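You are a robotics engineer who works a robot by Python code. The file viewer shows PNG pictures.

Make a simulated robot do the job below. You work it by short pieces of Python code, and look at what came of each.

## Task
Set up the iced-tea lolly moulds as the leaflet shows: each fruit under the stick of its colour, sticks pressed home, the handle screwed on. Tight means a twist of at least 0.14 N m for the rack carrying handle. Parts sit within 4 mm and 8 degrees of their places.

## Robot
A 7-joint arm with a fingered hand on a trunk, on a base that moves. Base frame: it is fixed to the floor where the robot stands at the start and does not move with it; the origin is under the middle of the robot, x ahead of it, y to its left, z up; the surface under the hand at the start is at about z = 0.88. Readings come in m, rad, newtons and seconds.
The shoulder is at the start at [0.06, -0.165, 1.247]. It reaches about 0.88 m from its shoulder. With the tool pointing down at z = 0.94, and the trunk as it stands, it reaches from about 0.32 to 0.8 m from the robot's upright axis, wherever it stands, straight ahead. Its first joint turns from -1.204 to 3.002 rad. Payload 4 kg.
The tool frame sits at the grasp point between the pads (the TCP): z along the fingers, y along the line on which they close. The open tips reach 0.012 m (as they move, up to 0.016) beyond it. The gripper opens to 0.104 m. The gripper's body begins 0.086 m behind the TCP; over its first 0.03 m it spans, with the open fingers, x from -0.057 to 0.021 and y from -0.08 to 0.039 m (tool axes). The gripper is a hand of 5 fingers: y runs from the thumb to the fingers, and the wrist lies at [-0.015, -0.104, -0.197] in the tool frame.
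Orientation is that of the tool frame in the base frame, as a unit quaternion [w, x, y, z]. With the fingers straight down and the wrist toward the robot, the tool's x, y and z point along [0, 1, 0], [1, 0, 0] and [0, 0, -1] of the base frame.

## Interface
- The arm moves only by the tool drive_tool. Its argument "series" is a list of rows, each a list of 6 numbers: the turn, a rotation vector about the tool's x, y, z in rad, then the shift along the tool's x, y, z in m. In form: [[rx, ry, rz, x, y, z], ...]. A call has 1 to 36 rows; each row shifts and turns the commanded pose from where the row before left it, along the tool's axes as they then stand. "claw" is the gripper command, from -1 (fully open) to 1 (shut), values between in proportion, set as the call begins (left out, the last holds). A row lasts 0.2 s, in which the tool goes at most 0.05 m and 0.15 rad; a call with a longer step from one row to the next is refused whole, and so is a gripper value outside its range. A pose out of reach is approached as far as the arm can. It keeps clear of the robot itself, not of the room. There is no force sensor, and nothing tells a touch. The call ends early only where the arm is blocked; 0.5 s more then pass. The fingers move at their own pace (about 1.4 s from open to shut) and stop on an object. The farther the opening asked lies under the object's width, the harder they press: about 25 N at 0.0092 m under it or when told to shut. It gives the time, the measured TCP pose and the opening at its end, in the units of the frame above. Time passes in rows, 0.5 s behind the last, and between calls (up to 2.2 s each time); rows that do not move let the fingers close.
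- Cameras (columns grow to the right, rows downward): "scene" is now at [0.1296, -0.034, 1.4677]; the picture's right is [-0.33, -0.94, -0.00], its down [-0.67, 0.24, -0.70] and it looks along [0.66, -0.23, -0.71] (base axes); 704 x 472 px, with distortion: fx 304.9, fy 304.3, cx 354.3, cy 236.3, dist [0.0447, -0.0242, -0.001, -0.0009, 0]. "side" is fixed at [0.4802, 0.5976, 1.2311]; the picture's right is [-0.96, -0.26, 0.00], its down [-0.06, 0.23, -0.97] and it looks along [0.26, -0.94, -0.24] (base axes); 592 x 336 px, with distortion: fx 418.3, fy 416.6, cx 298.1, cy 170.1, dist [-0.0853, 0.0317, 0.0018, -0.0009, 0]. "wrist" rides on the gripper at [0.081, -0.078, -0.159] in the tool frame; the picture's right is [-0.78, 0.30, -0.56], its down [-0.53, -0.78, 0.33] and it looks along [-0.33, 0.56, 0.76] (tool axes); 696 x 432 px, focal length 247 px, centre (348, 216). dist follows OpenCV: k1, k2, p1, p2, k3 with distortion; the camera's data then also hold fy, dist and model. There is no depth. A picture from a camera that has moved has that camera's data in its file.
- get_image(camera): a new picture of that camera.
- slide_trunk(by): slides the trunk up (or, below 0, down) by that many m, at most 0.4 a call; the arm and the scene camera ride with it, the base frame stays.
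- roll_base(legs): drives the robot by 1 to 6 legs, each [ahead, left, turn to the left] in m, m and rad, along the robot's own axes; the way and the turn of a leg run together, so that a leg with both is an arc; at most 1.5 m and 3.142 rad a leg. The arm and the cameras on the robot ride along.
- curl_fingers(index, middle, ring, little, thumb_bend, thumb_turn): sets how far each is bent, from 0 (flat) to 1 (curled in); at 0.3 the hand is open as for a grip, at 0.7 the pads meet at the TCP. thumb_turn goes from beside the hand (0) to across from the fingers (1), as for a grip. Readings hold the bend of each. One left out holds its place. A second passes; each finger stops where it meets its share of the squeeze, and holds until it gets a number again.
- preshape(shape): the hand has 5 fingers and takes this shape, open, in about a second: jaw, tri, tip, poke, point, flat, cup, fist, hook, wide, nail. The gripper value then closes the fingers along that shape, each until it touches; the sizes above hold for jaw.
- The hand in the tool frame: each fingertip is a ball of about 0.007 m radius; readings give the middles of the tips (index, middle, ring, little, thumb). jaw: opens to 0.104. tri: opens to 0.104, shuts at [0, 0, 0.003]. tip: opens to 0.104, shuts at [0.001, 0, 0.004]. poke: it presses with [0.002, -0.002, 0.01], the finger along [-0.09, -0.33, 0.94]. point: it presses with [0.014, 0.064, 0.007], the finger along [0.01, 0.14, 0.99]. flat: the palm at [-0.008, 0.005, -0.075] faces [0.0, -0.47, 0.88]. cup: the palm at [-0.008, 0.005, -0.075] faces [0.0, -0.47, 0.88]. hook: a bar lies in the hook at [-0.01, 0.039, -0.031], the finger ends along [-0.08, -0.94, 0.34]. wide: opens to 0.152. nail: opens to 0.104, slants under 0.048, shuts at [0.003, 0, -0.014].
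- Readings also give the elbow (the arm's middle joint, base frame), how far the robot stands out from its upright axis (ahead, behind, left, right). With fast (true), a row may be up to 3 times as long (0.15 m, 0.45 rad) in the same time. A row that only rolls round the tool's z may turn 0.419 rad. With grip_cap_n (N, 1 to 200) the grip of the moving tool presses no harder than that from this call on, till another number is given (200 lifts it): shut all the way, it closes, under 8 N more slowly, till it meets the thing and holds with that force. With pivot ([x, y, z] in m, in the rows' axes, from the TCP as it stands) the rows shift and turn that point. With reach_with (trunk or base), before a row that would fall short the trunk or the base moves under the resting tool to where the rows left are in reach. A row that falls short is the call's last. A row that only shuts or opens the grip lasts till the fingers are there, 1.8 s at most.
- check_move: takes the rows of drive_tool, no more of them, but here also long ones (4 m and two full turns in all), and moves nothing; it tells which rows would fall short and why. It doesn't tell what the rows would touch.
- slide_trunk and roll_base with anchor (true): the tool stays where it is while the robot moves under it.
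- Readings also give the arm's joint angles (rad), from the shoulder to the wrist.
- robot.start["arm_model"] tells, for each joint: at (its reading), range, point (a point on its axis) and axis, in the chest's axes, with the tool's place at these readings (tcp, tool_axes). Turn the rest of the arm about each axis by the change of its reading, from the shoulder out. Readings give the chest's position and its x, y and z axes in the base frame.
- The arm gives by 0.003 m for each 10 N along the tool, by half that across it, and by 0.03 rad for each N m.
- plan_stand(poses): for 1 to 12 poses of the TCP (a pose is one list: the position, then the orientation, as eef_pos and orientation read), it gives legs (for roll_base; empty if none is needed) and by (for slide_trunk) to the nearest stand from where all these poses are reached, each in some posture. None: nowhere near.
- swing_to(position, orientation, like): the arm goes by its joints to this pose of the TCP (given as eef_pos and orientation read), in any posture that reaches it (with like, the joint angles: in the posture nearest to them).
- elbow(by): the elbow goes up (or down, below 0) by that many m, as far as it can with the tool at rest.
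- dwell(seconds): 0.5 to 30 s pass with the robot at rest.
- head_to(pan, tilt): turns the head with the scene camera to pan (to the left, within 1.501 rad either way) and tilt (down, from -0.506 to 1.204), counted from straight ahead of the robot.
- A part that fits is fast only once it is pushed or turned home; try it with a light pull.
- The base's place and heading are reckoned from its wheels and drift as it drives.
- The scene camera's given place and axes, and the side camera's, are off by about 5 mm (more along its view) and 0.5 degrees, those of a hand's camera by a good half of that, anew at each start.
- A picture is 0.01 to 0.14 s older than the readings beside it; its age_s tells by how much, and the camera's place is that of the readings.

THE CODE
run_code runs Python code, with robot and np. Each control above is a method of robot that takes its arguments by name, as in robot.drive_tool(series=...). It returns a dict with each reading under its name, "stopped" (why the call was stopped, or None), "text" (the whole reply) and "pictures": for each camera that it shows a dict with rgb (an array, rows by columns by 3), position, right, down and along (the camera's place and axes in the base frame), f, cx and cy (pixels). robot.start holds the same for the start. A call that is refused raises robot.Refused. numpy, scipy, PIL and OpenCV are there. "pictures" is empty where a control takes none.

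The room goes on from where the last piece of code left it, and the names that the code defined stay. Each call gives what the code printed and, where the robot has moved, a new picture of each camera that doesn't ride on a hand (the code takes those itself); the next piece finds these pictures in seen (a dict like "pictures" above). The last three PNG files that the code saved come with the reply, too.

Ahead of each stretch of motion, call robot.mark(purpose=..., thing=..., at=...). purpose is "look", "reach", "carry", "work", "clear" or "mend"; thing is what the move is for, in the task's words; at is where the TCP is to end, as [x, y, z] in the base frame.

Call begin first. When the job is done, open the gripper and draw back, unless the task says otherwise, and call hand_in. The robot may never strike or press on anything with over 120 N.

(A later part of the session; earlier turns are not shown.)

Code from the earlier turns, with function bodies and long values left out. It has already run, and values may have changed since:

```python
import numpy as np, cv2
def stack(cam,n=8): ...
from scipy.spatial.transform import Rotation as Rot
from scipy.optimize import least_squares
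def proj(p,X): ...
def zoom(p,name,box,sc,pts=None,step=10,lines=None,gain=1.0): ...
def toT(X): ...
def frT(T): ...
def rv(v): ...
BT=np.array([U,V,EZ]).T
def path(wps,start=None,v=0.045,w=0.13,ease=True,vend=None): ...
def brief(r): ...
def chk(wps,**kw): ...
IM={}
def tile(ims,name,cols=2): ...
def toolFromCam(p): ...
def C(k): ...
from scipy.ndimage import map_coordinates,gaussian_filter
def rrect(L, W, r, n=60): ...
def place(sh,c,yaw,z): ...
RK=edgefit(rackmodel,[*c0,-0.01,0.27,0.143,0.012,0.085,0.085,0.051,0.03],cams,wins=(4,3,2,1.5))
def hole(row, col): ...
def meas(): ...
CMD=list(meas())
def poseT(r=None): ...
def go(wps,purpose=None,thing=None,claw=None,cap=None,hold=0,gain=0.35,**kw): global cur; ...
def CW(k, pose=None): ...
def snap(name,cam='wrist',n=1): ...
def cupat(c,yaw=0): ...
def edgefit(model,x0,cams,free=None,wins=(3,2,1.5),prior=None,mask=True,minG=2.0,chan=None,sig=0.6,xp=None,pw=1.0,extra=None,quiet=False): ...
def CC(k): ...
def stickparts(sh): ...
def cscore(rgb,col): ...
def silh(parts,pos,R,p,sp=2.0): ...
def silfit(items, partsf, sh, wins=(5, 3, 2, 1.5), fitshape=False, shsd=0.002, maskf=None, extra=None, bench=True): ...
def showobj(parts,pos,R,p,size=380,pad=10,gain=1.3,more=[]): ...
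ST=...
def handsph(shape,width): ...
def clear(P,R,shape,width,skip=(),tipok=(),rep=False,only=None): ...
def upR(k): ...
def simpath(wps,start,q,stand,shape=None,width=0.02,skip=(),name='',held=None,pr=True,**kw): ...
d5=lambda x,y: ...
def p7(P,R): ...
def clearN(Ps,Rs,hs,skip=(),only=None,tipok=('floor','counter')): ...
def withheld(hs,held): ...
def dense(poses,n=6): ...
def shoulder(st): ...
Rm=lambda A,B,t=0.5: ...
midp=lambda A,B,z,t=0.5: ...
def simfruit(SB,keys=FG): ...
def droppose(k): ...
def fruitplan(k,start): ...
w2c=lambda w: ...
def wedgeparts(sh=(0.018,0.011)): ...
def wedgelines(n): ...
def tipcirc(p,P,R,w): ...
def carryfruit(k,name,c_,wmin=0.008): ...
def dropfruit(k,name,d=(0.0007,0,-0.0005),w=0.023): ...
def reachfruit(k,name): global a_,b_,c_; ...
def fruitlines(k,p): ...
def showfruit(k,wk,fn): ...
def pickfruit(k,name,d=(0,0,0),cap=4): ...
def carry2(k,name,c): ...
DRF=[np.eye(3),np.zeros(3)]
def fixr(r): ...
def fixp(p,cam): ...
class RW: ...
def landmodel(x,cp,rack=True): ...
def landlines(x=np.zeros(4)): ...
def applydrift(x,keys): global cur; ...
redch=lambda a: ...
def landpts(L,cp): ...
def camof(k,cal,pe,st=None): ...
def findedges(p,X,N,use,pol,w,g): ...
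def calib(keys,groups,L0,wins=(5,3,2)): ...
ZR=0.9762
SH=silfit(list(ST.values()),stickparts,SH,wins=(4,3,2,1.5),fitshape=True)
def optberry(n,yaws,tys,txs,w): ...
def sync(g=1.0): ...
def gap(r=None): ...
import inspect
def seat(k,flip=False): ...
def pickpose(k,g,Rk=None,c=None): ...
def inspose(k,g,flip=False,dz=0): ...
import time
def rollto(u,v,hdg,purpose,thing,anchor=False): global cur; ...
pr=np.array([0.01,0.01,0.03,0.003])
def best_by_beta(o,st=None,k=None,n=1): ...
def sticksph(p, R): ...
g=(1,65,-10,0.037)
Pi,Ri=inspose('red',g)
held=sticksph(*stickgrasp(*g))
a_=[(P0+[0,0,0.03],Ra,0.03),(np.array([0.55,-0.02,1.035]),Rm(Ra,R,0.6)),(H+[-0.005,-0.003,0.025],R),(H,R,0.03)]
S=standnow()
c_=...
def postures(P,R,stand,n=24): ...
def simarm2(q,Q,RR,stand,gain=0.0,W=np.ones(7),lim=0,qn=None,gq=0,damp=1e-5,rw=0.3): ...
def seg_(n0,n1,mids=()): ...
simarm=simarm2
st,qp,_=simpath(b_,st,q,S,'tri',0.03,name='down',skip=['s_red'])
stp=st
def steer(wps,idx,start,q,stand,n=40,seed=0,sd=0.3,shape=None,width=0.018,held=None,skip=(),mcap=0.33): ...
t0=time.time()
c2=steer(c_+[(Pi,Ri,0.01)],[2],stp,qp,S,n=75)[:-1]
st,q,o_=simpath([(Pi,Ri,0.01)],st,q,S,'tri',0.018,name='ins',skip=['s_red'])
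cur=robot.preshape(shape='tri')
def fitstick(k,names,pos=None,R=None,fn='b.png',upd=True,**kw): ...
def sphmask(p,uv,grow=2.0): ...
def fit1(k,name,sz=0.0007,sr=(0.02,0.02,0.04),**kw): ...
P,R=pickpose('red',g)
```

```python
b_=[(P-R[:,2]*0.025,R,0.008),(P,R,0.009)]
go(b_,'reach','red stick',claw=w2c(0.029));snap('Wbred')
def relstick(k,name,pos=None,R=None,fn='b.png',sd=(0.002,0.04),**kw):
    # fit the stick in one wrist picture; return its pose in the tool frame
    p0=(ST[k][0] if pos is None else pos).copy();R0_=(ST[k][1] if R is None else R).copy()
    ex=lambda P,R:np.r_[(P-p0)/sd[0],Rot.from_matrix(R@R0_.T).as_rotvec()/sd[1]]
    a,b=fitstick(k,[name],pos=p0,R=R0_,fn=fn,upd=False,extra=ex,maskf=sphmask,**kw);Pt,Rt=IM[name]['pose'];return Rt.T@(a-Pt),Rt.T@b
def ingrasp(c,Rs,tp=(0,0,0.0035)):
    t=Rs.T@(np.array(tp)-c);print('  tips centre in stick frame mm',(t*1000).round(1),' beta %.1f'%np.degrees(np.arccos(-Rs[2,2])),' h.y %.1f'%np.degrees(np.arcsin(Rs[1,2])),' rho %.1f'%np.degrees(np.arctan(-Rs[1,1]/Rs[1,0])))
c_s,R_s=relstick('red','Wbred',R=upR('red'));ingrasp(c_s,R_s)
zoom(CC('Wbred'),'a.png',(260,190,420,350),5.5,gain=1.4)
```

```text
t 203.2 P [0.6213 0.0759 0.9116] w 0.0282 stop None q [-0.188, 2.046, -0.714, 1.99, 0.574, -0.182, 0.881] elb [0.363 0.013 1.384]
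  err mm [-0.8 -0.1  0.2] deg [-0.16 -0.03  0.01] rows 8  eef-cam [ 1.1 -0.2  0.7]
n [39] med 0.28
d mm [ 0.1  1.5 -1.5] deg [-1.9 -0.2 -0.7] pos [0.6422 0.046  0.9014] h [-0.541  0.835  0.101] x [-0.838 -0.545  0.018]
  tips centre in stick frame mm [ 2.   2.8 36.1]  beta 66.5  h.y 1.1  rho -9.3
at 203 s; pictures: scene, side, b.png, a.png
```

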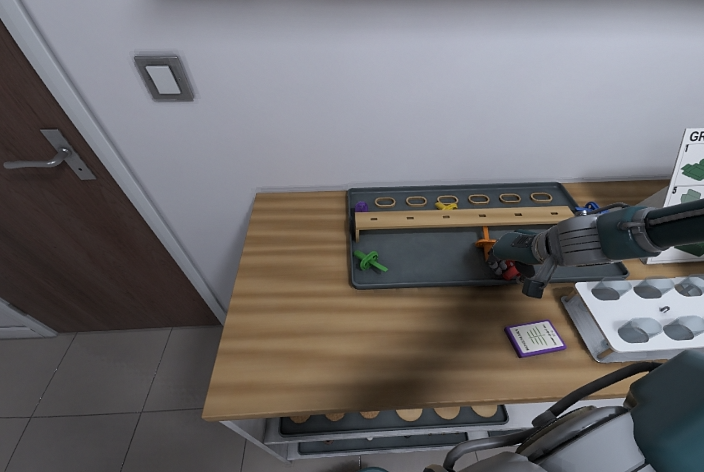

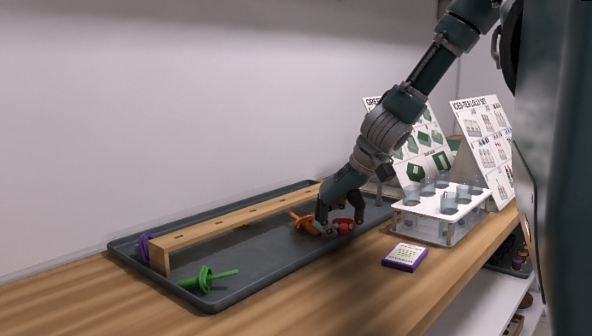

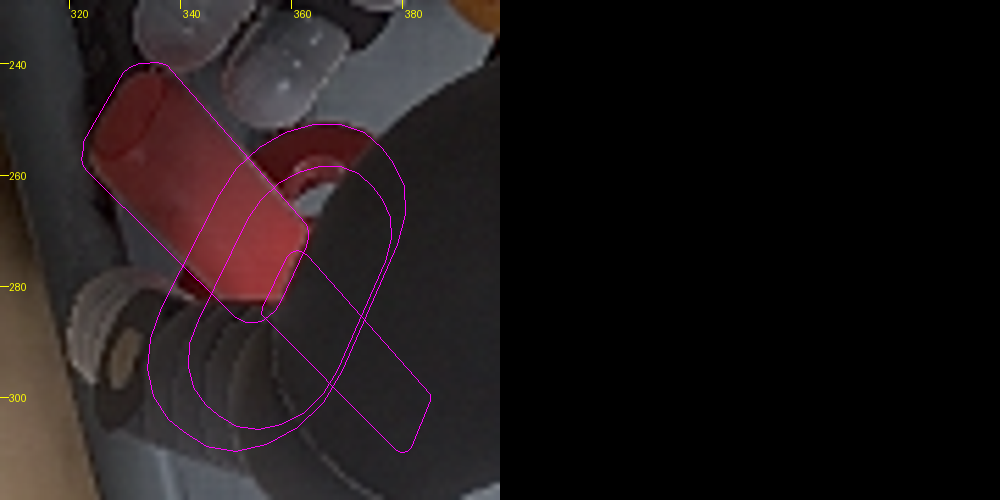

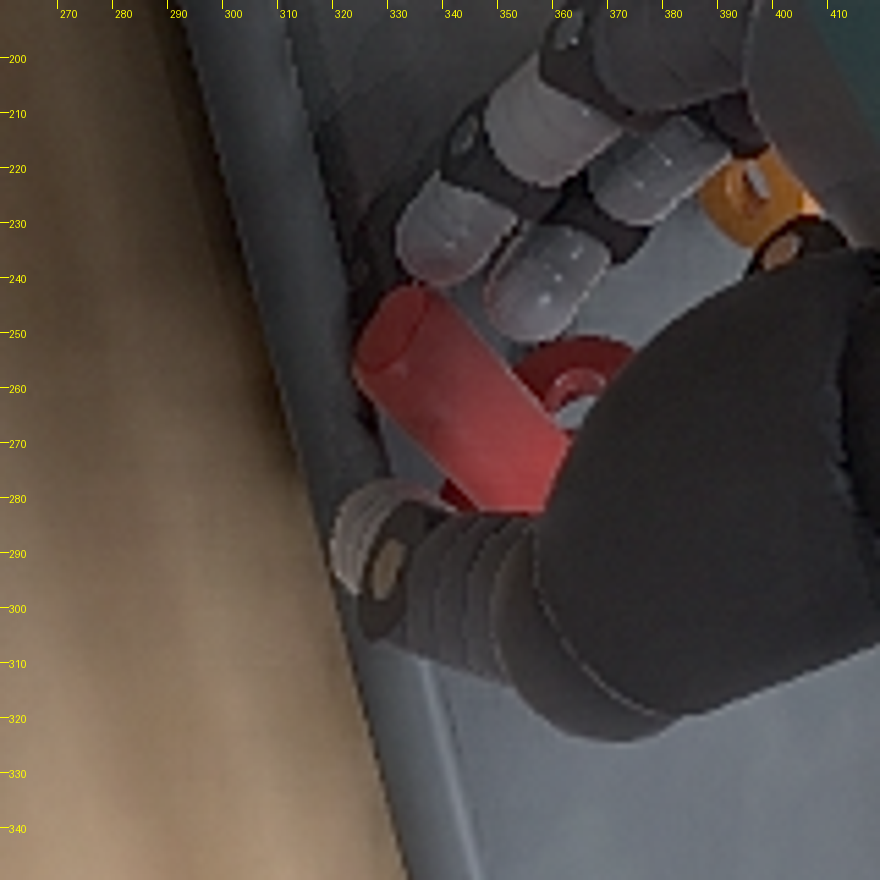

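```python
go([(P+R[:,2]*0.0012,R,0.005)],'reach','red stick',claw=1,cap=10,hold=3);print(cur['fingertips'],gap());snap('Wgred')
c_s,R_s=relstick('red','Wgred',R=upR('red'));ingrasp(c_s,R_s)
zoom(CC('Wgred'),'a.png',(260,190,420,350),5.5,gain=1.4)
```

```text
t 204.4 P [0.6211 0.0743 0.9093] w 0.0105 stop None q [-0.187, 2.04, -0.716, 1.988, 0.572, -0.183, 0.88] elb [0.368 0.015 1.386]
  err mm [-0.6 -0.6  0.3] deg [-0.18 -0.05  0.01] rows 4  eef-cam [-0.1 -1.5 -1.7]
[[0.0093, 0.0118, 0.0047], [-0.0079, 0.0136, 0.0039], [-0.0247, -0.007, -0.0574], [-0.0369, -0.0082, -0.0632], [-0.0004, -0.0157, 0.0029]] 0.0132
n [11] med 0.32
d mm [-0.7 -0.  -0.6] deg [-0.4 -0.2 -0.3] pos [0.6414 0.0444 0.9023] h [-0.546  0.828  0.123] x [-0.835 -0.551  0.005]
  tips centre in stick frame mm [ 0.3  0.  36.1]  beta 65.3  h.y 0.4  rho -10.0
at 204 s; pictures: scene, side, b.png, a.png
```

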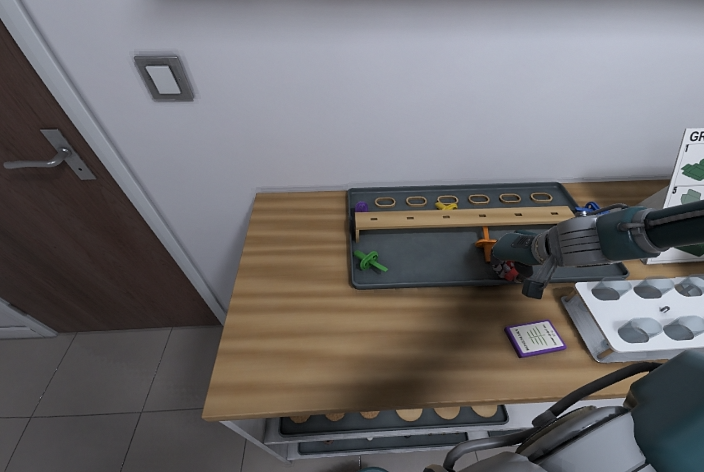

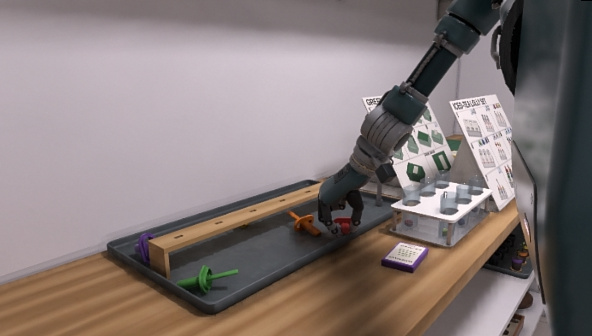

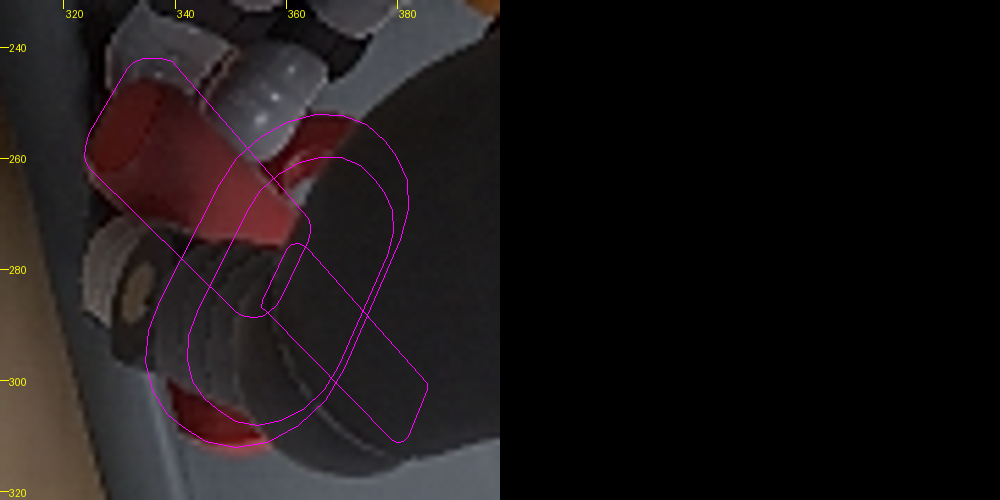

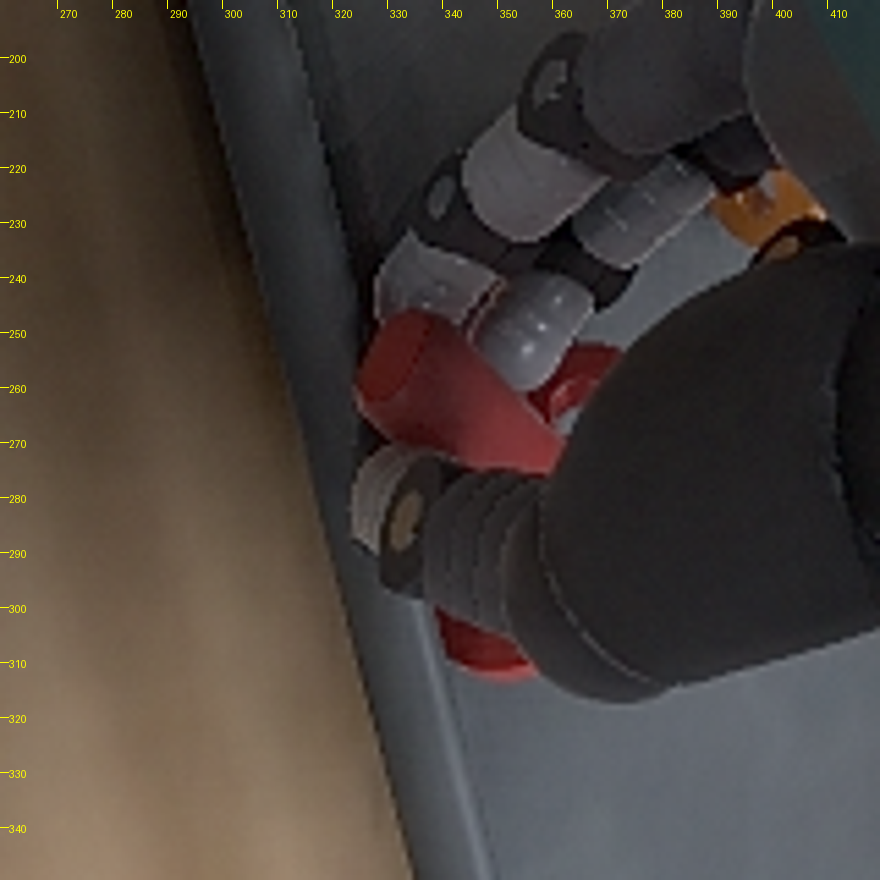

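```python
cl=[(P+[0,0,0.025],R,0.012),(P+[-0.005,-0.005,0.085],Rm(R,Ri,0.08),0.03)]
go(cl,'carry','red stick');print(cur['fingertips'],gap());snap('Wlred');snap('Dlred','side',3);snap('Slred','scene',3)
Pt,Rt=IM['Wlred']['pose'];pos,Rs=Pt+Rt@c_s,Rt@R_s
tile([showobj(stickparts(SH),pos,Rs,CC(n),size=600,pad=12) for n in('Wlred','Dlred','Slred')],'b.png')
```

```text
t 206.1 P [0.6156 0.07   0.9972] w 0.0102 stop None q [0.03, 2.264, -0.878, 2.072, 0.705, -0.021, 0.99] elb [0.322 0.041 1.456]
  err mm [-0.6 -0.7  0.8] deg [-0.   -0.   -0.23] rows 6  eef-cam [-1.  -0.7  0.8]
[[0.0093, 0.0118, 0.0047], [-0.0079, 0.0136, 0.0039], [-0.0246, -0.0056, -0.0645], [-0.0377, -0.0061, -0.0708], [-0.0003, -0.0137, 0.003]] 0.0112
at 206 s; pictures: scene, side, b.png
```

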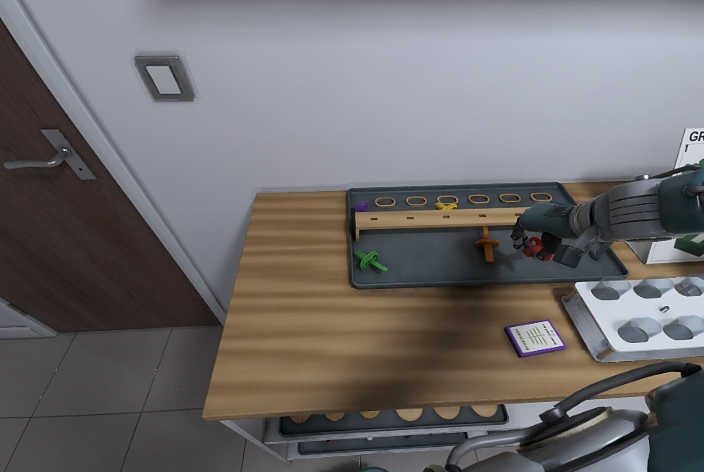

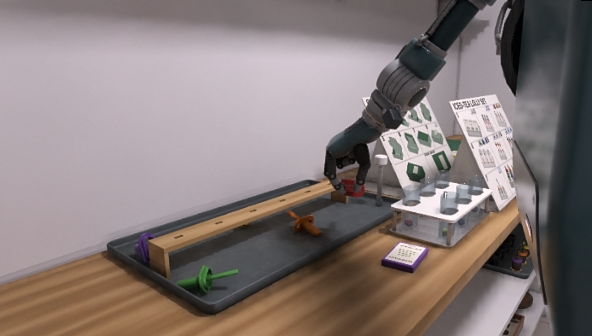

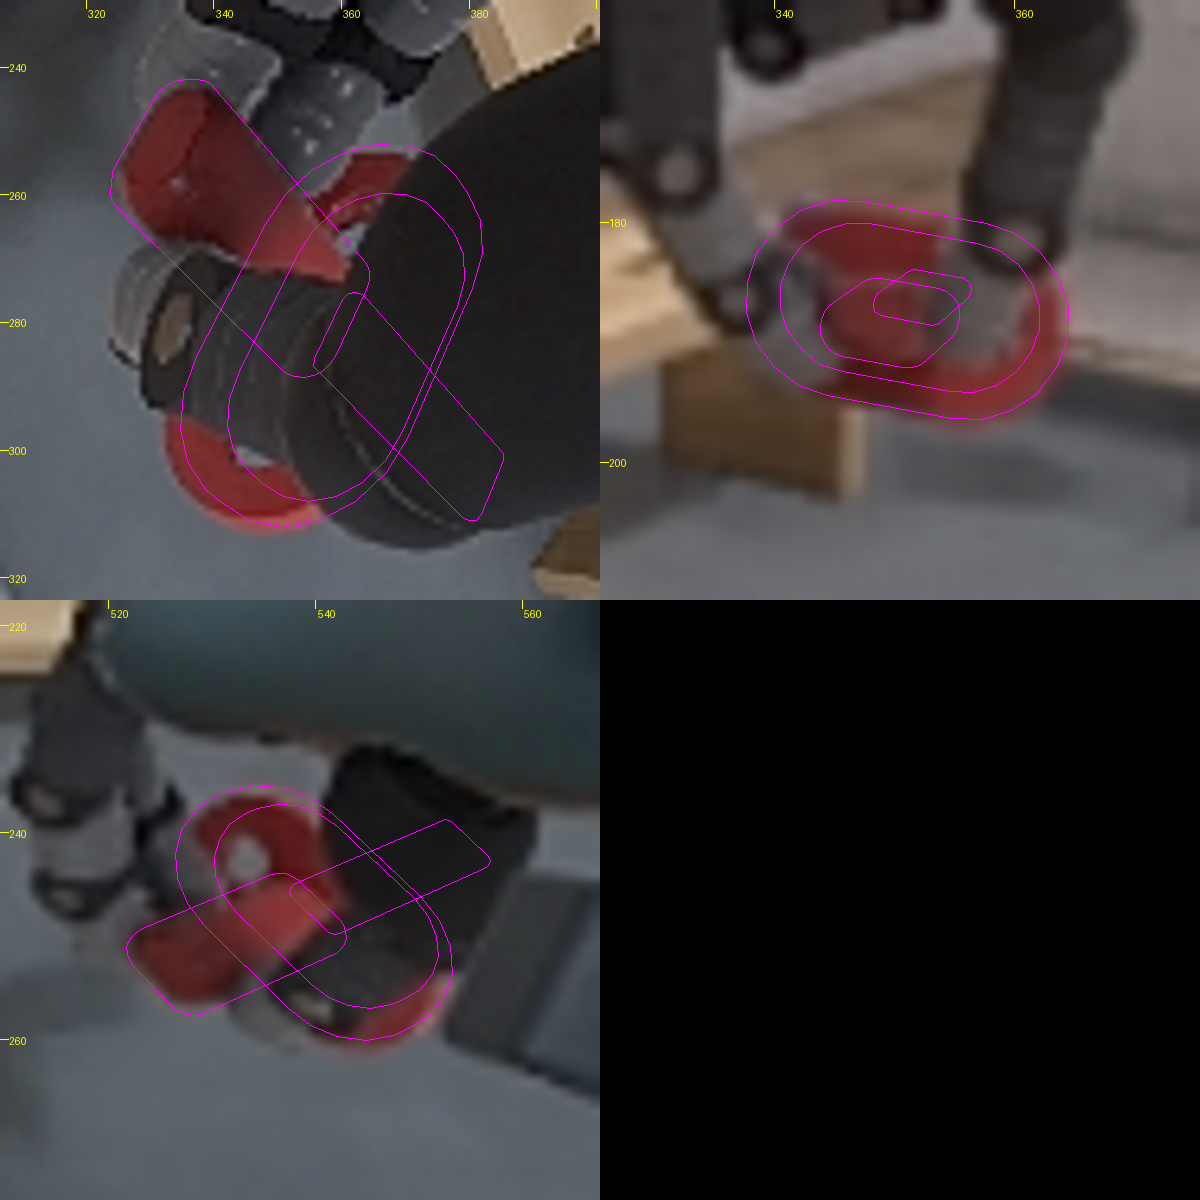

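```python
def handworld(p):
    r=p['r'];t=np.array(r['fingertips']);Sx,tag=handsph(r['shape'] if r['shape'] in('tri','tip') else 'tri',t[0,1]-t[4,1]-0.0145);Sx=Sx[tag<3].copy();Sx[:,1]+=(t[0,1]+t[4,1])/2*np.clip(1+Sx[:,2]/0.08,0,1)
    P,R=p['pose'];return Sx[:,:3]@R.T+P,Sx[:,3]
def visible(p,X,grow=0.0012):
    Cc,r=handworld(p);o=toT(p['position']);d=X-o;L=np.linalg.norm(d,axis=1);d=d/L[:,None];t=d@(Cc-o).T;h2=((Cc-o)**2).sum(1)[None]-t**2;rr=(r+grow)**2
    tin=t-np.sqrt(np.maximum(r**2-h2,0));return ~((h2<rr)&(tin<L[:,None]-0.001)&(t>0.03)).any(1)
def fitheld(k,names,pos,R,sd=(0.003,0.1),off=0.0008,wins=(4,2.5,1.5,1.2),fn='b.png',parts=None,col=None,size=600,thr=0.18,bias=0.25):
    parts=parts or stickparts(SH);Vv=np.vstack(parts);offs=np.cumsum([0]+[len(v) for v in parts]);cams=[CC(n) for n in names];G=[cscore(p['rgb'],col or ST[k][2]) for p in cams];n=len(cams);y=np.zeros(6+2*n)
    pose=lambda y:(pos+y[:3],rv(y[3:6])@R)
    sh=lambda y,i,p:toT(p['right']*y[6+2*i]+p['down']*y[7+2*i])
    for w in wins:
        D=[];P_,R_=pose(y)
        for i,(p,g_) in enumerate(zip(cams,G)):
            Sx=silh(parts,P_+sh(y,i,p),R_,p,1.5 if p['cam']=='wrist' else 1.0);kk=Sx[:,0].astype(int);Xl=Vv[offs[kk]+Sx[:,1].astype(int)]*(1-Sx[:,3:4])+Vv[offs[kk]+Sx[:,2].astype(int)]*Sx[:,3:4]
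            uv=Sx[:,4:6];n2=Sx[:,6:8];use=(uv[:,0]>3)&(uv[:,0]<g_.shape[1]-4)&(uv[:,1]>3)&(uv[:,1]<g_.shape[0]-4)&visible(p,Xl@R_.T+P_)
            ww=w if p['cam']=='wrist' else max(1.0,w*0.7);sN=np.arange(-ww,ww+.01,0.1);q=uv[:,None]+sN[None,:,None]*n2[:,None];smp=lambda q:map_coordinates(g_,[q[...,1],q[...,0]],order=1,mode='nearest')
            gr=smp(q-.9*n2[:,None])-smp(q+.9*n2[:,None]);j=gr.argmax(1);use&=(j>0)&(j<len(sN)-1)&(gr.max(1)>thr);D.append((Xl[use],n2[use],(uv+(sN[j][:,None]+bias*(p['cam']=='wrist'))*n2)[use]))
        def f(y):
            P_,R_=pose(y);r=np.concatenate([((proj(p,frT(d[0]@R_.T+P_+sh(y,i,p)))-d[2])*d[1]).sum(1) for i,(p,d) in enumerate(zip(cams,D)) if len(d[0])]);fs=0.3*w
            return np.r_[np.sign(r)*fs*np.sqrt(np.log1p((r/fs)**2)),y[:3]/sd[0],y[3:6]/sd[1],y[6:]/np.repeat([1e-5 if p['cam']=='wrist' else off for p in cams],2)]
        o=least_squares(f,y,x_scale=0.001,max_nfev=15);y=o.x
    P_,R_=pose(y);nd=sum(len(d[0]) for d in D);cov=np.linalg.inv(o.jac.T@o.jac)
    print('n',[len(d[0]) for d in D],'med %.2f'%np.median(np.abs(o.fun[:nd])),'d',(y[:3]*1e3).round(1),np.degrees(y[3:6]).round(1),'offs',(y[6:]*1e3).round(1),'sd',(np.sqrt(np.diag(cov))[:6]*np.repeat([1e3,57],3)).round(1))
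    if fn: tile([showobj(parts,P_+sh(y,i,p),R_,p,size=size,pad=12) for i,p in enumerate(cams)],fn)
    return P_,R_
pos2,Rs2=fitheld('red',['Wlred','Dlred','Slred'],pos,Rs)
c_s,R_s=Rt.T@(pos2-Pt),Rt.T@Rs2;ingrasp(c_s,R_s)
```

```text
n [34, 35, 36] med 0.22 d [-2.3  1.  -1.2] [ 2.8  4.5 -1.1] offs [-0.   0.  -0.2 -0.3 -0.1 -0.2] sd [0.8 1.  1.  1.3 2.3 1.1]
  tips centre in stick frame mm [-0.2 -1.2 34.5]  beta 60.7  h.y 1.8  rho -7.5
at 206 s; pictures: b.png
```

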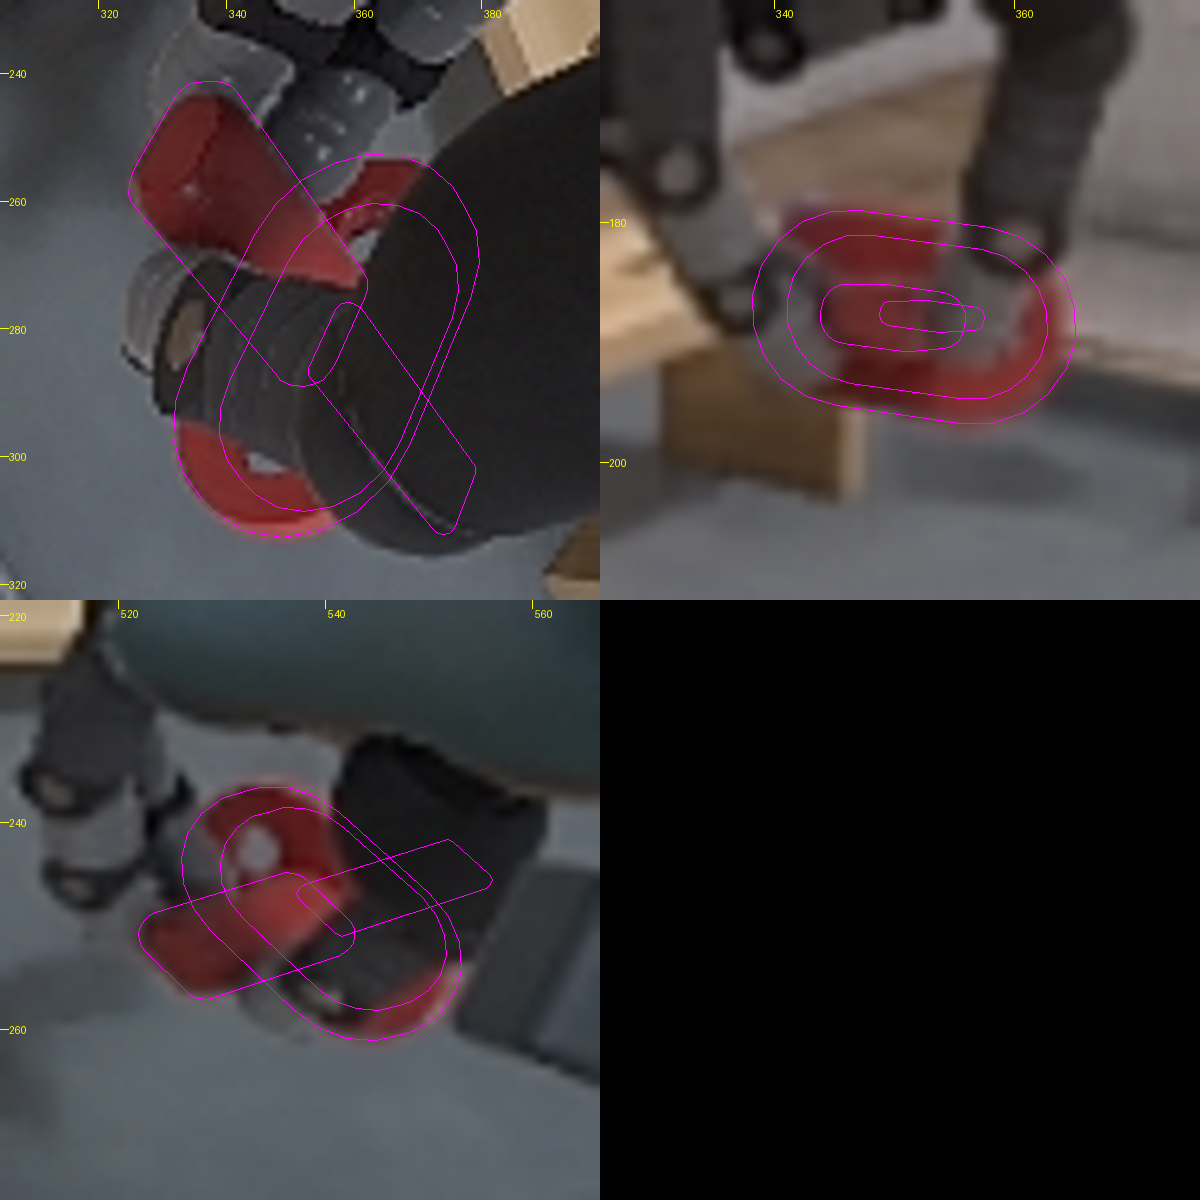

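```python
def toolfor(c,R2,c_s,R_s): Rt=R2@R_s.T;return c-Rt@c_s,Rt
def heldsph(c_s,R_s):
    L=np.array([(0,0,z,0.008) for z in(0.012,0.026,0.042)]+[(x,0,0,0.015) for x in(-0.012,0,0.012)]+[(0,0,z,0.005) for z in(-0.02,-0.03,-0.04,-0.046)]);return np.c_[L[:,:3]@R_s.T+c_s,L[:,3]]
Pi,Ri=toolfor(*seat('red'),c_s,R_s);Hi=Pi+[0,0,0.062];held=heldsph(c_s,R_s);P0,Ra=poseT()
c2=[(np.array([0.59,0.02,1.07]),rv([0.36,0.04,0.33])@Rm(Ra,Ri,0.46)),(Hi+[0.005,0.012,0.012],Rm(Ra,Ri,0.93)),(Hi,Ri,0.02)]
st,q,o_=simpath(c2,poseT(),cur['joint angles'],S,'tri',0.018,name='carry',skip=['s_red'],held=held)
st,q,o_=simpath([(Pi,Ri,0.01)],st,q,S,'tri',0.018,name='ins',skip=['s_red']);chk(c2+[(Pi,Ri)])
if o_[:,8].min()>0.15:
    go(c2,'carry','red stick');print(cur['fingertips'],gap());snap('Whred');snap('Dhred','side',3);snap('Shred','scene',3)
    Pt,Rt=IM['Whred']['pose'];pos2,Rs2=fitheld('red',['Whred','Dhred','Shred'],Pt+Rt@c_s,Rt@R_s)
    ingrasp(Rt.T@(pos2-Pt),Rt.T@Rs2);print('stick - seat',((pos2-seat('red')[0])*1e3).round(1),np.degrees(Rot.from_matrix(Rs2@seat('red')[1].T).as_rotvec()).round(1))
    zoom(CC('Whred'),'a.png',(0,0,696,432),1.8,lines=cupat(hole(0,0))[:1],gain=1.3,step=50)
```

```text
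carry      rows 20 ikerr 0.0mm jm 0.19 arm 0.199 body 0.131 dq 0.20 q [ 0.52  2.33 -1.65  2.24  2.6   0.86  0.83] E [0.21 0.02 1.44] {'cups': 10.2, 'rack': 42.7, 'rim': 70.8}
ins        rows 8 ikerr 0.0mm jm 0.25 arm 0.149 body 0.139 dq 0.03 q [ 0.55  2.14 -1.77  2.16  2.54  1.    0.84] E [ 0.24 -0.01  1.39] {'cups': 16.7, 'rack': 45.7, 'counter': 107.7}
every row is in reach
fingertips at the last pose, as now bent (base frame): [[0.47, -0.306, 1.019], [0.461, -0.305, 1.004], [0.402, -0.265, 1.022], [0.392, -0.263, 1.014], [0.472, -0.279, 1.01]]
t 211.2 P [ 0.5447 -0.0702  1.0737] w 0.0093 stop None q [0.496, 2.344, -1.635, 2.269, 2.602, 0.885, 0.834] elb [0.207 0.021 1.444]
  err mm [-0.6  0.2 -0.7] deg [-0.11 -0.12 -0.33] rows 20  eef-cam [-0.7 -0.7 -0. ]
[[0.0093, 0.0118, 0.0047], [-0.0079, 0.012, 0.0042], [-0.0249, -0.0038, -0.0657], [-0.0376, -0.0046, -0.0717], [0.0011, -0.0145, 0.0034]] 0.012
n [40, 79, 102] med 0.25 d [ 1.8  1.5 -0. ] [ 2.1  0.3 -1.5] offs [ 0.  -0.  -0.4 -0.3 -0.1  0.4] sd [0.5 0.4 0.7 0.8 0.6 1.8]
  tips centre in stick frame mm [-0.4  0.8 34.5]  beta 60.8  h.y 3.9  rho -9.0
stick - seat [ 1.5  1.6 61.5] [ 2.   0.2 -1.7]
at 211 s; pictures: scene, side, b.png, a.png
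```

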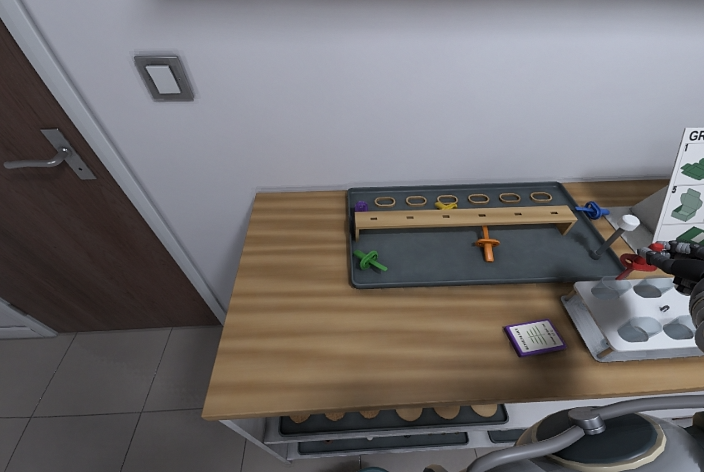

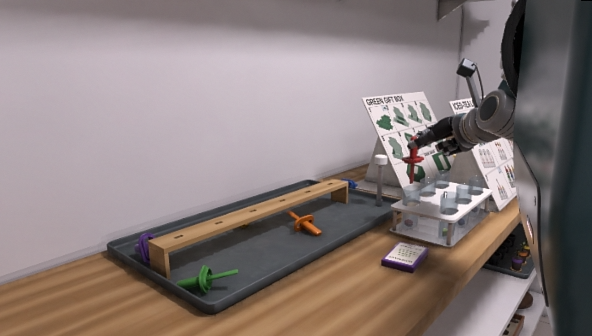

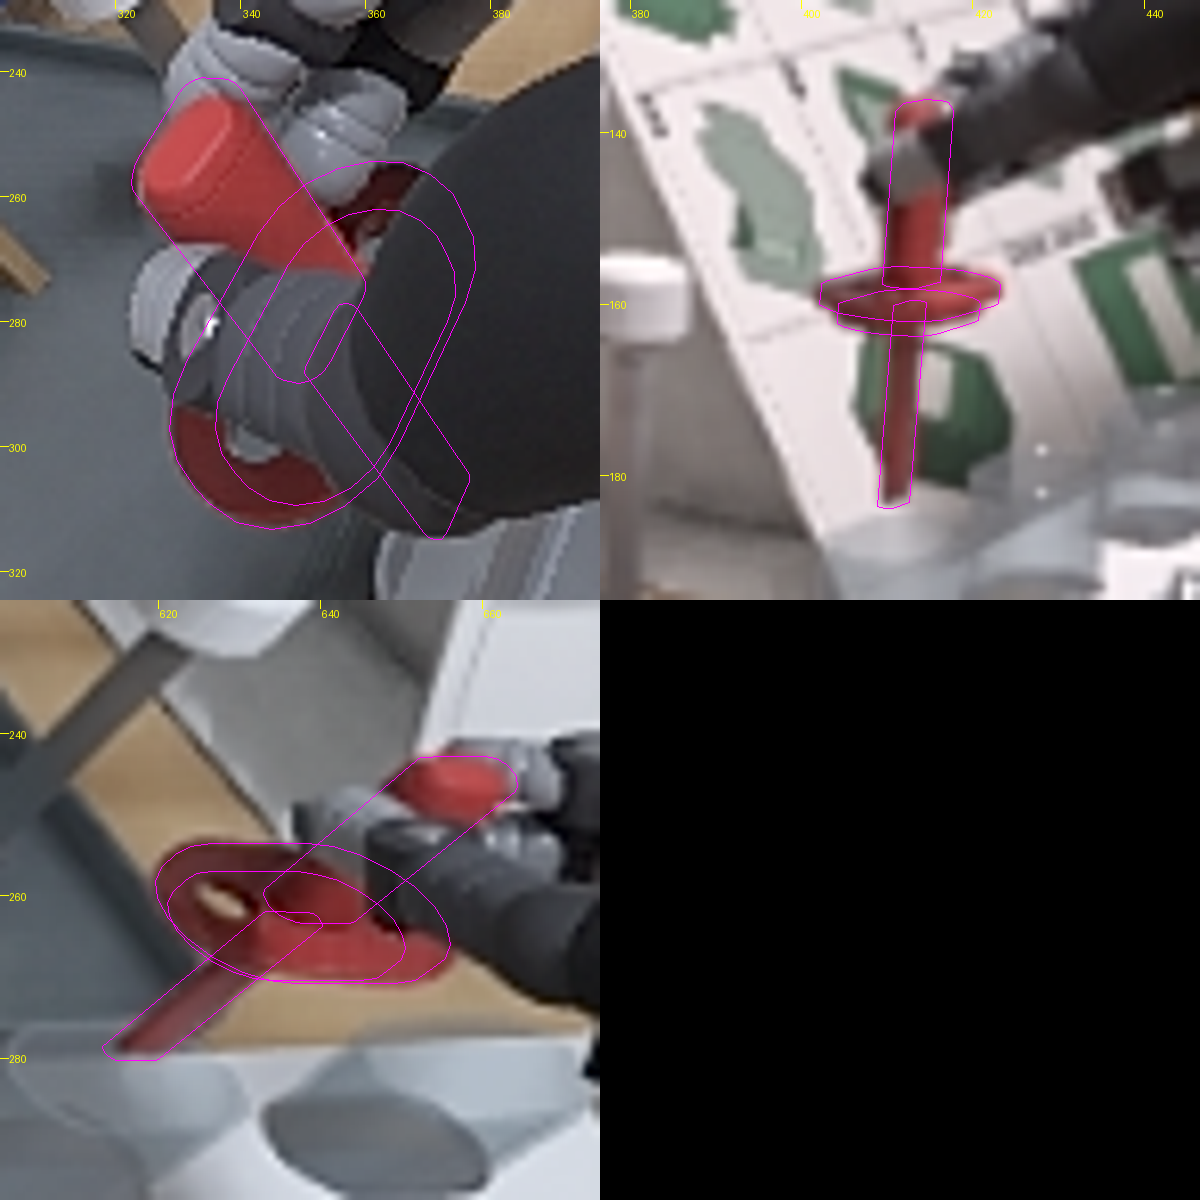

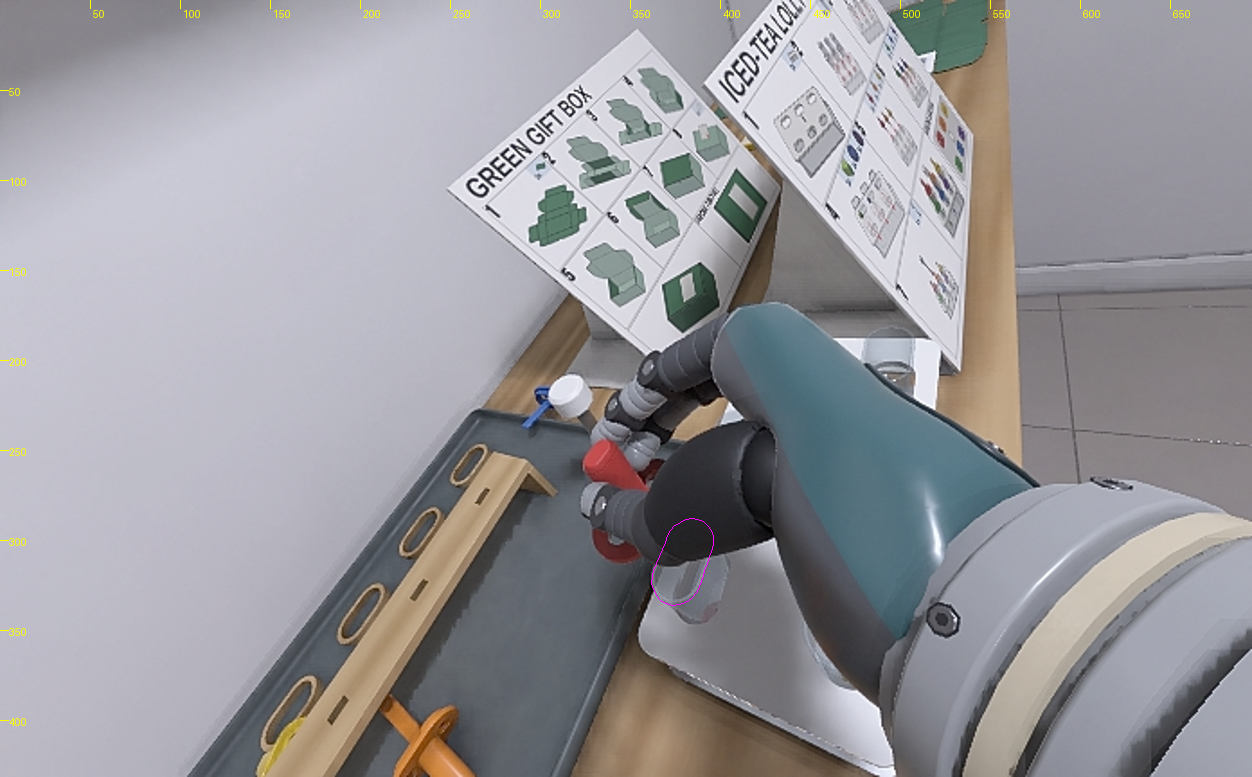

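```python
c_s,R_s=Rt.T@(pos2-Pt),Rt.T@Rs2
for n in('Whred','Shred'):
    x=edgefit(landmodel,np.zeros(4),[CC(n)],free=[0,1,2],wins=(4,2.5,1.5),chan=redch,prior=pr*[1,1,0.1,1]);print(n,(x*1000).round(1))
def rimline(c,yaw=None,l=0.051,w=0.029,z=None):
    P=place(rrect(l,w,w/2-1e-4,48),np.array([c[0],c[1],0]),RK[3] if yaw is None else yaw,ZR if z is None else z)[0];return frT(np.r_[P,P[:1]])
def showrim(names,c,fn,size=560,more=[],gain=1.2,pad=12):
    ims=[]
    for n in names:
        p=CC(n);L=rimline(c);uv=proj(p,L);m=(uv.max(0)+uv.min(0))/2;h=int((uv.max(0)-uv.min(0)).max()/2+pad);box=(int(m[0])-h,int(m[1])-h,int(m[0])+h,int(m[1])+h)
        ims.append(zoom(p,None,box,size/(2*h),lines=[L]+more,step=10,gain=gain))
    tile(ims,fn)
showrim(['Whred','Dhred','Shred','Wx2'],seat('red')[0],'a.png')
```

```text
n [70] med 0.2
Whred [-0.9 -1.6 -1.5  0. ]
n [88] med 0.17
Shred [-0.3 -2.  -1.3  0. ]
at 211 s; pictures: a.png
```

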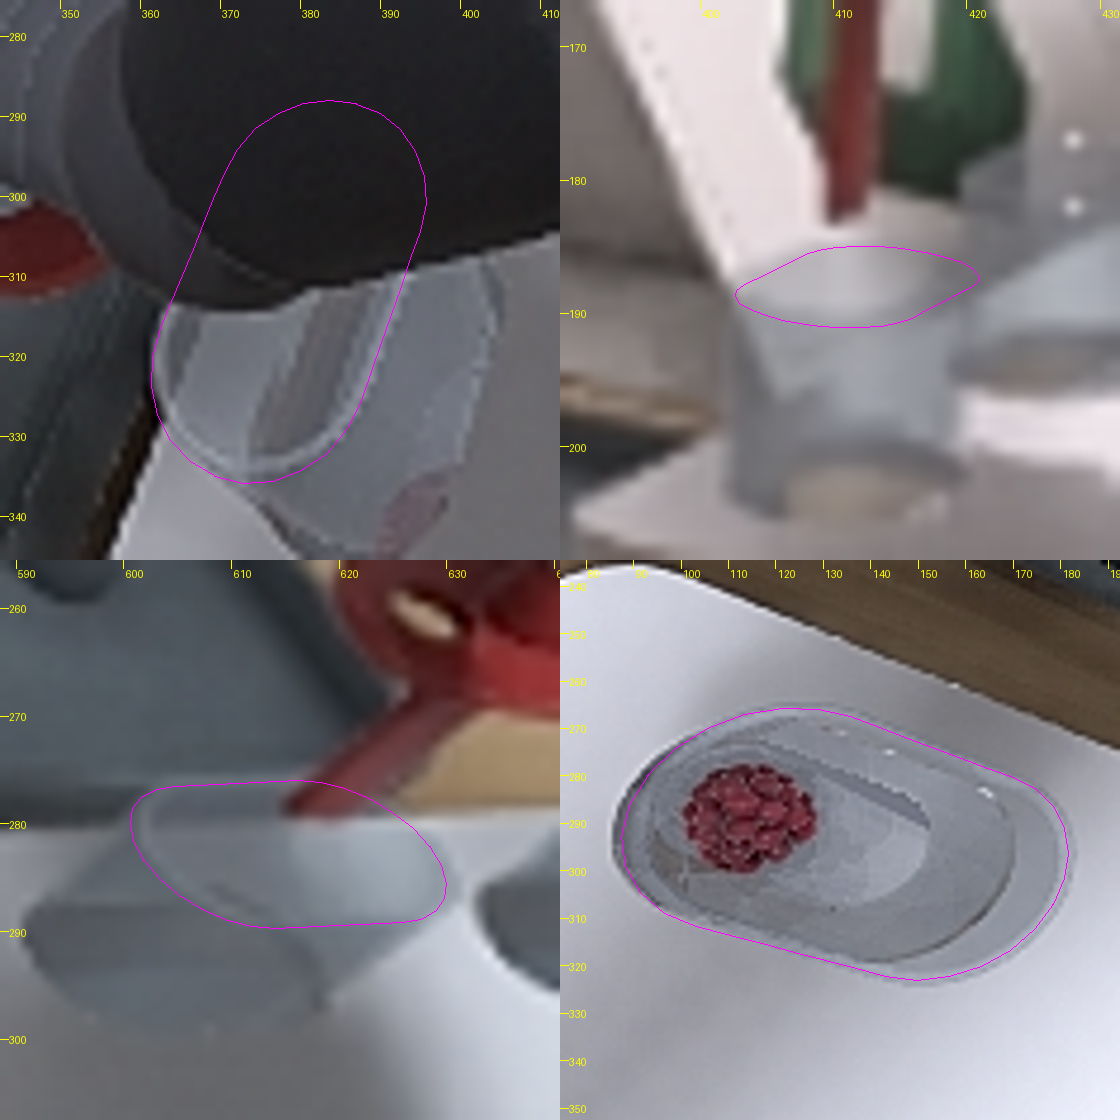

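```python
print(DRF)
for n in ['Wx2','Wf3black','Walime','Wf3lime','Wablue','Wf3blue','Wared','Wlred','Whred']:
    r=IM[n]['r'];print(n,r['raw']['robot x, y, heading'],r['raw']['chest position'],r['chest axes'][2])
for n in ['Sx2','Slred','Shred']: print(n,IM[n]['position'],IM[n]['right'],IM[n]['along'])
for n in ['Sx2','Slred','Shred','Wf2blue','Wf3blue','Wared','Wlred','Whred']:
    x=edgefit(landmodel,np.zeros(4),[CC(n)],free=[0,1,2],wins=(4,2.5,1.5),chan=redch,prior=pr*[1,1,0.1,1],quiet=True);print(n,(x*1000).round(1))
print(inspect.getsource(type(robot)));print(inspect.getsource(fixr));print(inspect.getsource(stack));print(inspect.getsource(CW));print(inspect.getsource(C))
```

```text
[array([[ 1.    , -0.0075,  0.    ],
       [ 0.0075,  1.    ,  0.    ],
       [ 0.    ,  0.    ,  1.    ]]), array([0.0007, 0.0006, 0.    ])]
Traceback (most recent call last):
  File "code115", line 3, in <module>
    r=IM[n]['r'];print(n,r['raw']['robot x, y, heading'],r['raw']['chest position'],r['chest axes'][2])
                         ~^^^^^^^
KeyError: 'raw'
at 211 s; pictures: none, as the robot has not moved
```

```python
class RBw:
    def __getattr__(s,n):
        f=getattr(globals()['robot'],n)
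        if not callable(f): return f
        def g_(*a,**kw):
            r=f(*a,**kw)
            if isinstance(r,dict):
                r=dict(r)
                if 'eef_pos' in r and 'chest position' in r: r=fixr(r)
                if r.get('pictures'):
                    pics={}
                    for c,p in r['pictures'].items():
                        p=dict(p)
                        if c!='side':
                            p['position']=DRF[0]@np.array(p['position'])+DRF[1]
                            for ax in('right','down','along'): p[ax]=DRF[0]@np.array(p[ax])
                        pics[c]=p
                    r['pictures']=pics
            return r
        return g_
RB=RBw()
SRC={}
for nm in('go','grip','rollto','stack'):
    SRC[nm]=inspect.getsource(globals()[nm]).replace('robot.drive','RB.drive').replace('robot.roll','RB.roll').replace('robot.get_image','RB.get_image');exec(SRC[nm],globals())
def _snap(name,cam='wrist',n=1):
    p=stack(cam,n) if n>1 else dict(RB.get_image(camera=cam)['pictures'][cam])
    p['cam']=cam;p['r']={k:v for k,v in cur.items() if k not in('pictures','text')};IM[name]=p;return p
DRF[0]=np.eye(3);DRF[1]=np.zeros(3)
ks=['Wf3black','Wf2blue','Wf3blue','Wared','Wlred','Whred','Slred','Shred']
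for n in ks:
    x=edgefit(landmodel,np.zeros(4),[CC(n)],free=[0,1,2],wins=(4,2.5,1.5),chan=redch,prior=pr*[1,1,0.1,1]);print(n,(x*1000).round(1))
x=edgefit(landmodel,np.zeros(4),[CC(n) for n in ks[1:]],free=[0,1,2],wins=(4,2.5,1.5),chan=redch,prior=pr);print('all',(x*1000).round(1))
```

```text
n [36] med 0.08
Wf3black [-1.6 -1.7 -0.   0. ]
n [101] med 0.17
Wf2blue [-2.1 -2.6 -0.7  0. ]
n [102] med 0.19
Wf3blue [-1.4 -2.7 -2.6  0. ]
n [24] med 0.17
Wared [-0.1 -3.4 -0.   0. ]
n [31] med 0.26
Wlred [-0.6 -2.8  0.4  0. ]
n [70] med 0.2
Whred [-0.9 -1.6 -1.5  0. ]
n [85] med 0.18
Slred [-0.3 -1.9 -1.7  0. ]
n [88] med 0.17
Shred [-0.3 -2.  -1.3  0. ]
n [101, 98, 23, 30, 67, 84, 86] med 0.25
all [-1.  -2.6 -2.   0. ]
at 211 s; pictures: none, as the robot has not moved
```

```python
def _poseC():
    p=RB.get_image(camera='wrist')['pictures']['wrist'];P,R=toolFromCam(p);return toT(P),BT.T@R
CMD[0],CMD[1]=[v.copy() for v in IM['Whred']['pose']]
ST['red'][0]=ST['red'][0]
allk=[n for n in list(IM)[list(IM).index('Wf2black'):] if n not in ('Wf3black','Walime','Wclime','Wf2lime','Wf3lime','Wablue')]
applydrift(np.array([-0.0008,-0.0024,-0.002]),allk)
print(meas()[0],CMD[0])
Pt,Rt=IM['Whred']['pose'];pos2,Rs2=fitheld('red',['Whred','Dhred','Shred'],Pt+Rt@c_s,Rt@R_s,fn=None)
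c_s,R_s=Rt.T@(pos2-Pt),Rt.T@Rs2;ingrasp(c_s,R_s)
print('stick - seat',((pos2-seat('red')[0])*1e3).round(1),np.degrees(Rot.from_matrix(Rs2@seat('red')[1].T).as_rotvec()).round(1))
showrim(['Whred','Shred'],seat('red')[0],'a.png')
```

```text
[ 0.5459 -0.0677  1.0737] [ 0.5461 -0.0678  1.0739]
n [41, 73, 103] med 0.26 d [-0.4  0.1  0.4] [-0.2  0.  -0.2] offs [-0.  -0.   0.4 -0.3 -0.3  0.3] sd [0.5 0.4 0.7 0.7 0.6 1.7]
  tips centre in stick frame mm [-0.7  0.4 34.1]  beta 60.9  h.y 3.7  rho -9.1
stick - seat [ 2.   3.9 61.9] [ 1.8  0.3 -1.7]
at 211 s; pictures: a.png
```

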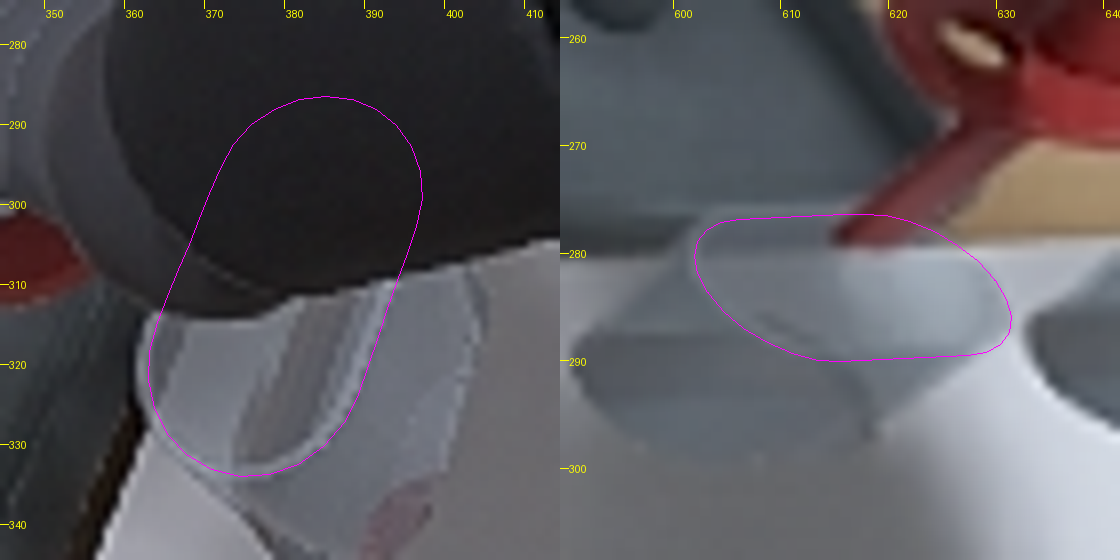

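```python
MC={};MC['red']=seat('red')[0]+[0.0008,0.0005,0]
def lookheld(k,tag,cams='WDS',fn='b.png',**kw):
    global c_s,R_s
    ns=[c+tag+k for c in cams]
    for n in ns: snap(n,{'W':'wrist','D':'side','S':'scene'}[n[0]],1 if n[0]=='W' else 3)
    Pt,Rt=IM[ns[0]]['pose']
    for n in ns: IM[n]['pose']=(Pt,Rt)
    CMD[0],CMD[1]=Pt.copy(),Rt.copy()
    p2,R2=fitheld(k,ns,Pt+Rt@c_s,Rt@R_s,fn=None,**kw);c_s,R_s=Rt.T@(p2-Pt),Rt.T@R2;ingrasp(c_s,R_s);m=MC.get(k,seat(k)[0])
    print('stick - seat',((p2-m)*1e3).round(1),np.degrees(Rot.from_matrix(R2@seat(k)[1].T).as_rotvec()).round(1),'gap',gap())
    if fn: tile([showobj(stickparts(SH),p2,R2,CC(n),size=600,pad=10,more=[rimline(m)]) for n in ns],fn)
    return p2,R2
Pi,Ri=toolfor(MC['red'],seat('red')[1],c_s,R_s)
go([(Pi+[0,0,0.04],Ri,0.012),(Pi+[0,0,0.0095],Ri,0.012)],'carry','red stick')
lookheld('red','i')
```

```text
t 212.9 P [ 0.544  -0.0697  1.0226] w 0.0112 stop None q [0.527, 2.175, -1.752, 2.187, 2.506, 1.014, 0.836] elb [ 0.235 -0.006  1.396]
  err mm [-0.5 -0.4  0.6] deg [-0.08 -0.16 -0.21] rows 6  eef-cam [-0.6  1.8  1. ]
n [42, 49, 74] med 0.27 d [ 2.2 -0.7  0.5] [ 0.2 -4.4  0.2] offs [ 0.   0.   0.4 -0.3 -0.5 -0.9] sd [0.7 0.4 0.8 0.8 0.8 2. ]
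  tips centre in stick frame mm [ 0.2 -0.  33.8]  beta 56.5  h.y 3.3  rho -9.2
stick - seat [ 1.9 -1.  10.4] [ 0.2 -4.5  0. ] gap 0.0121
at 213 s; pictures: scene, side, b.png
```

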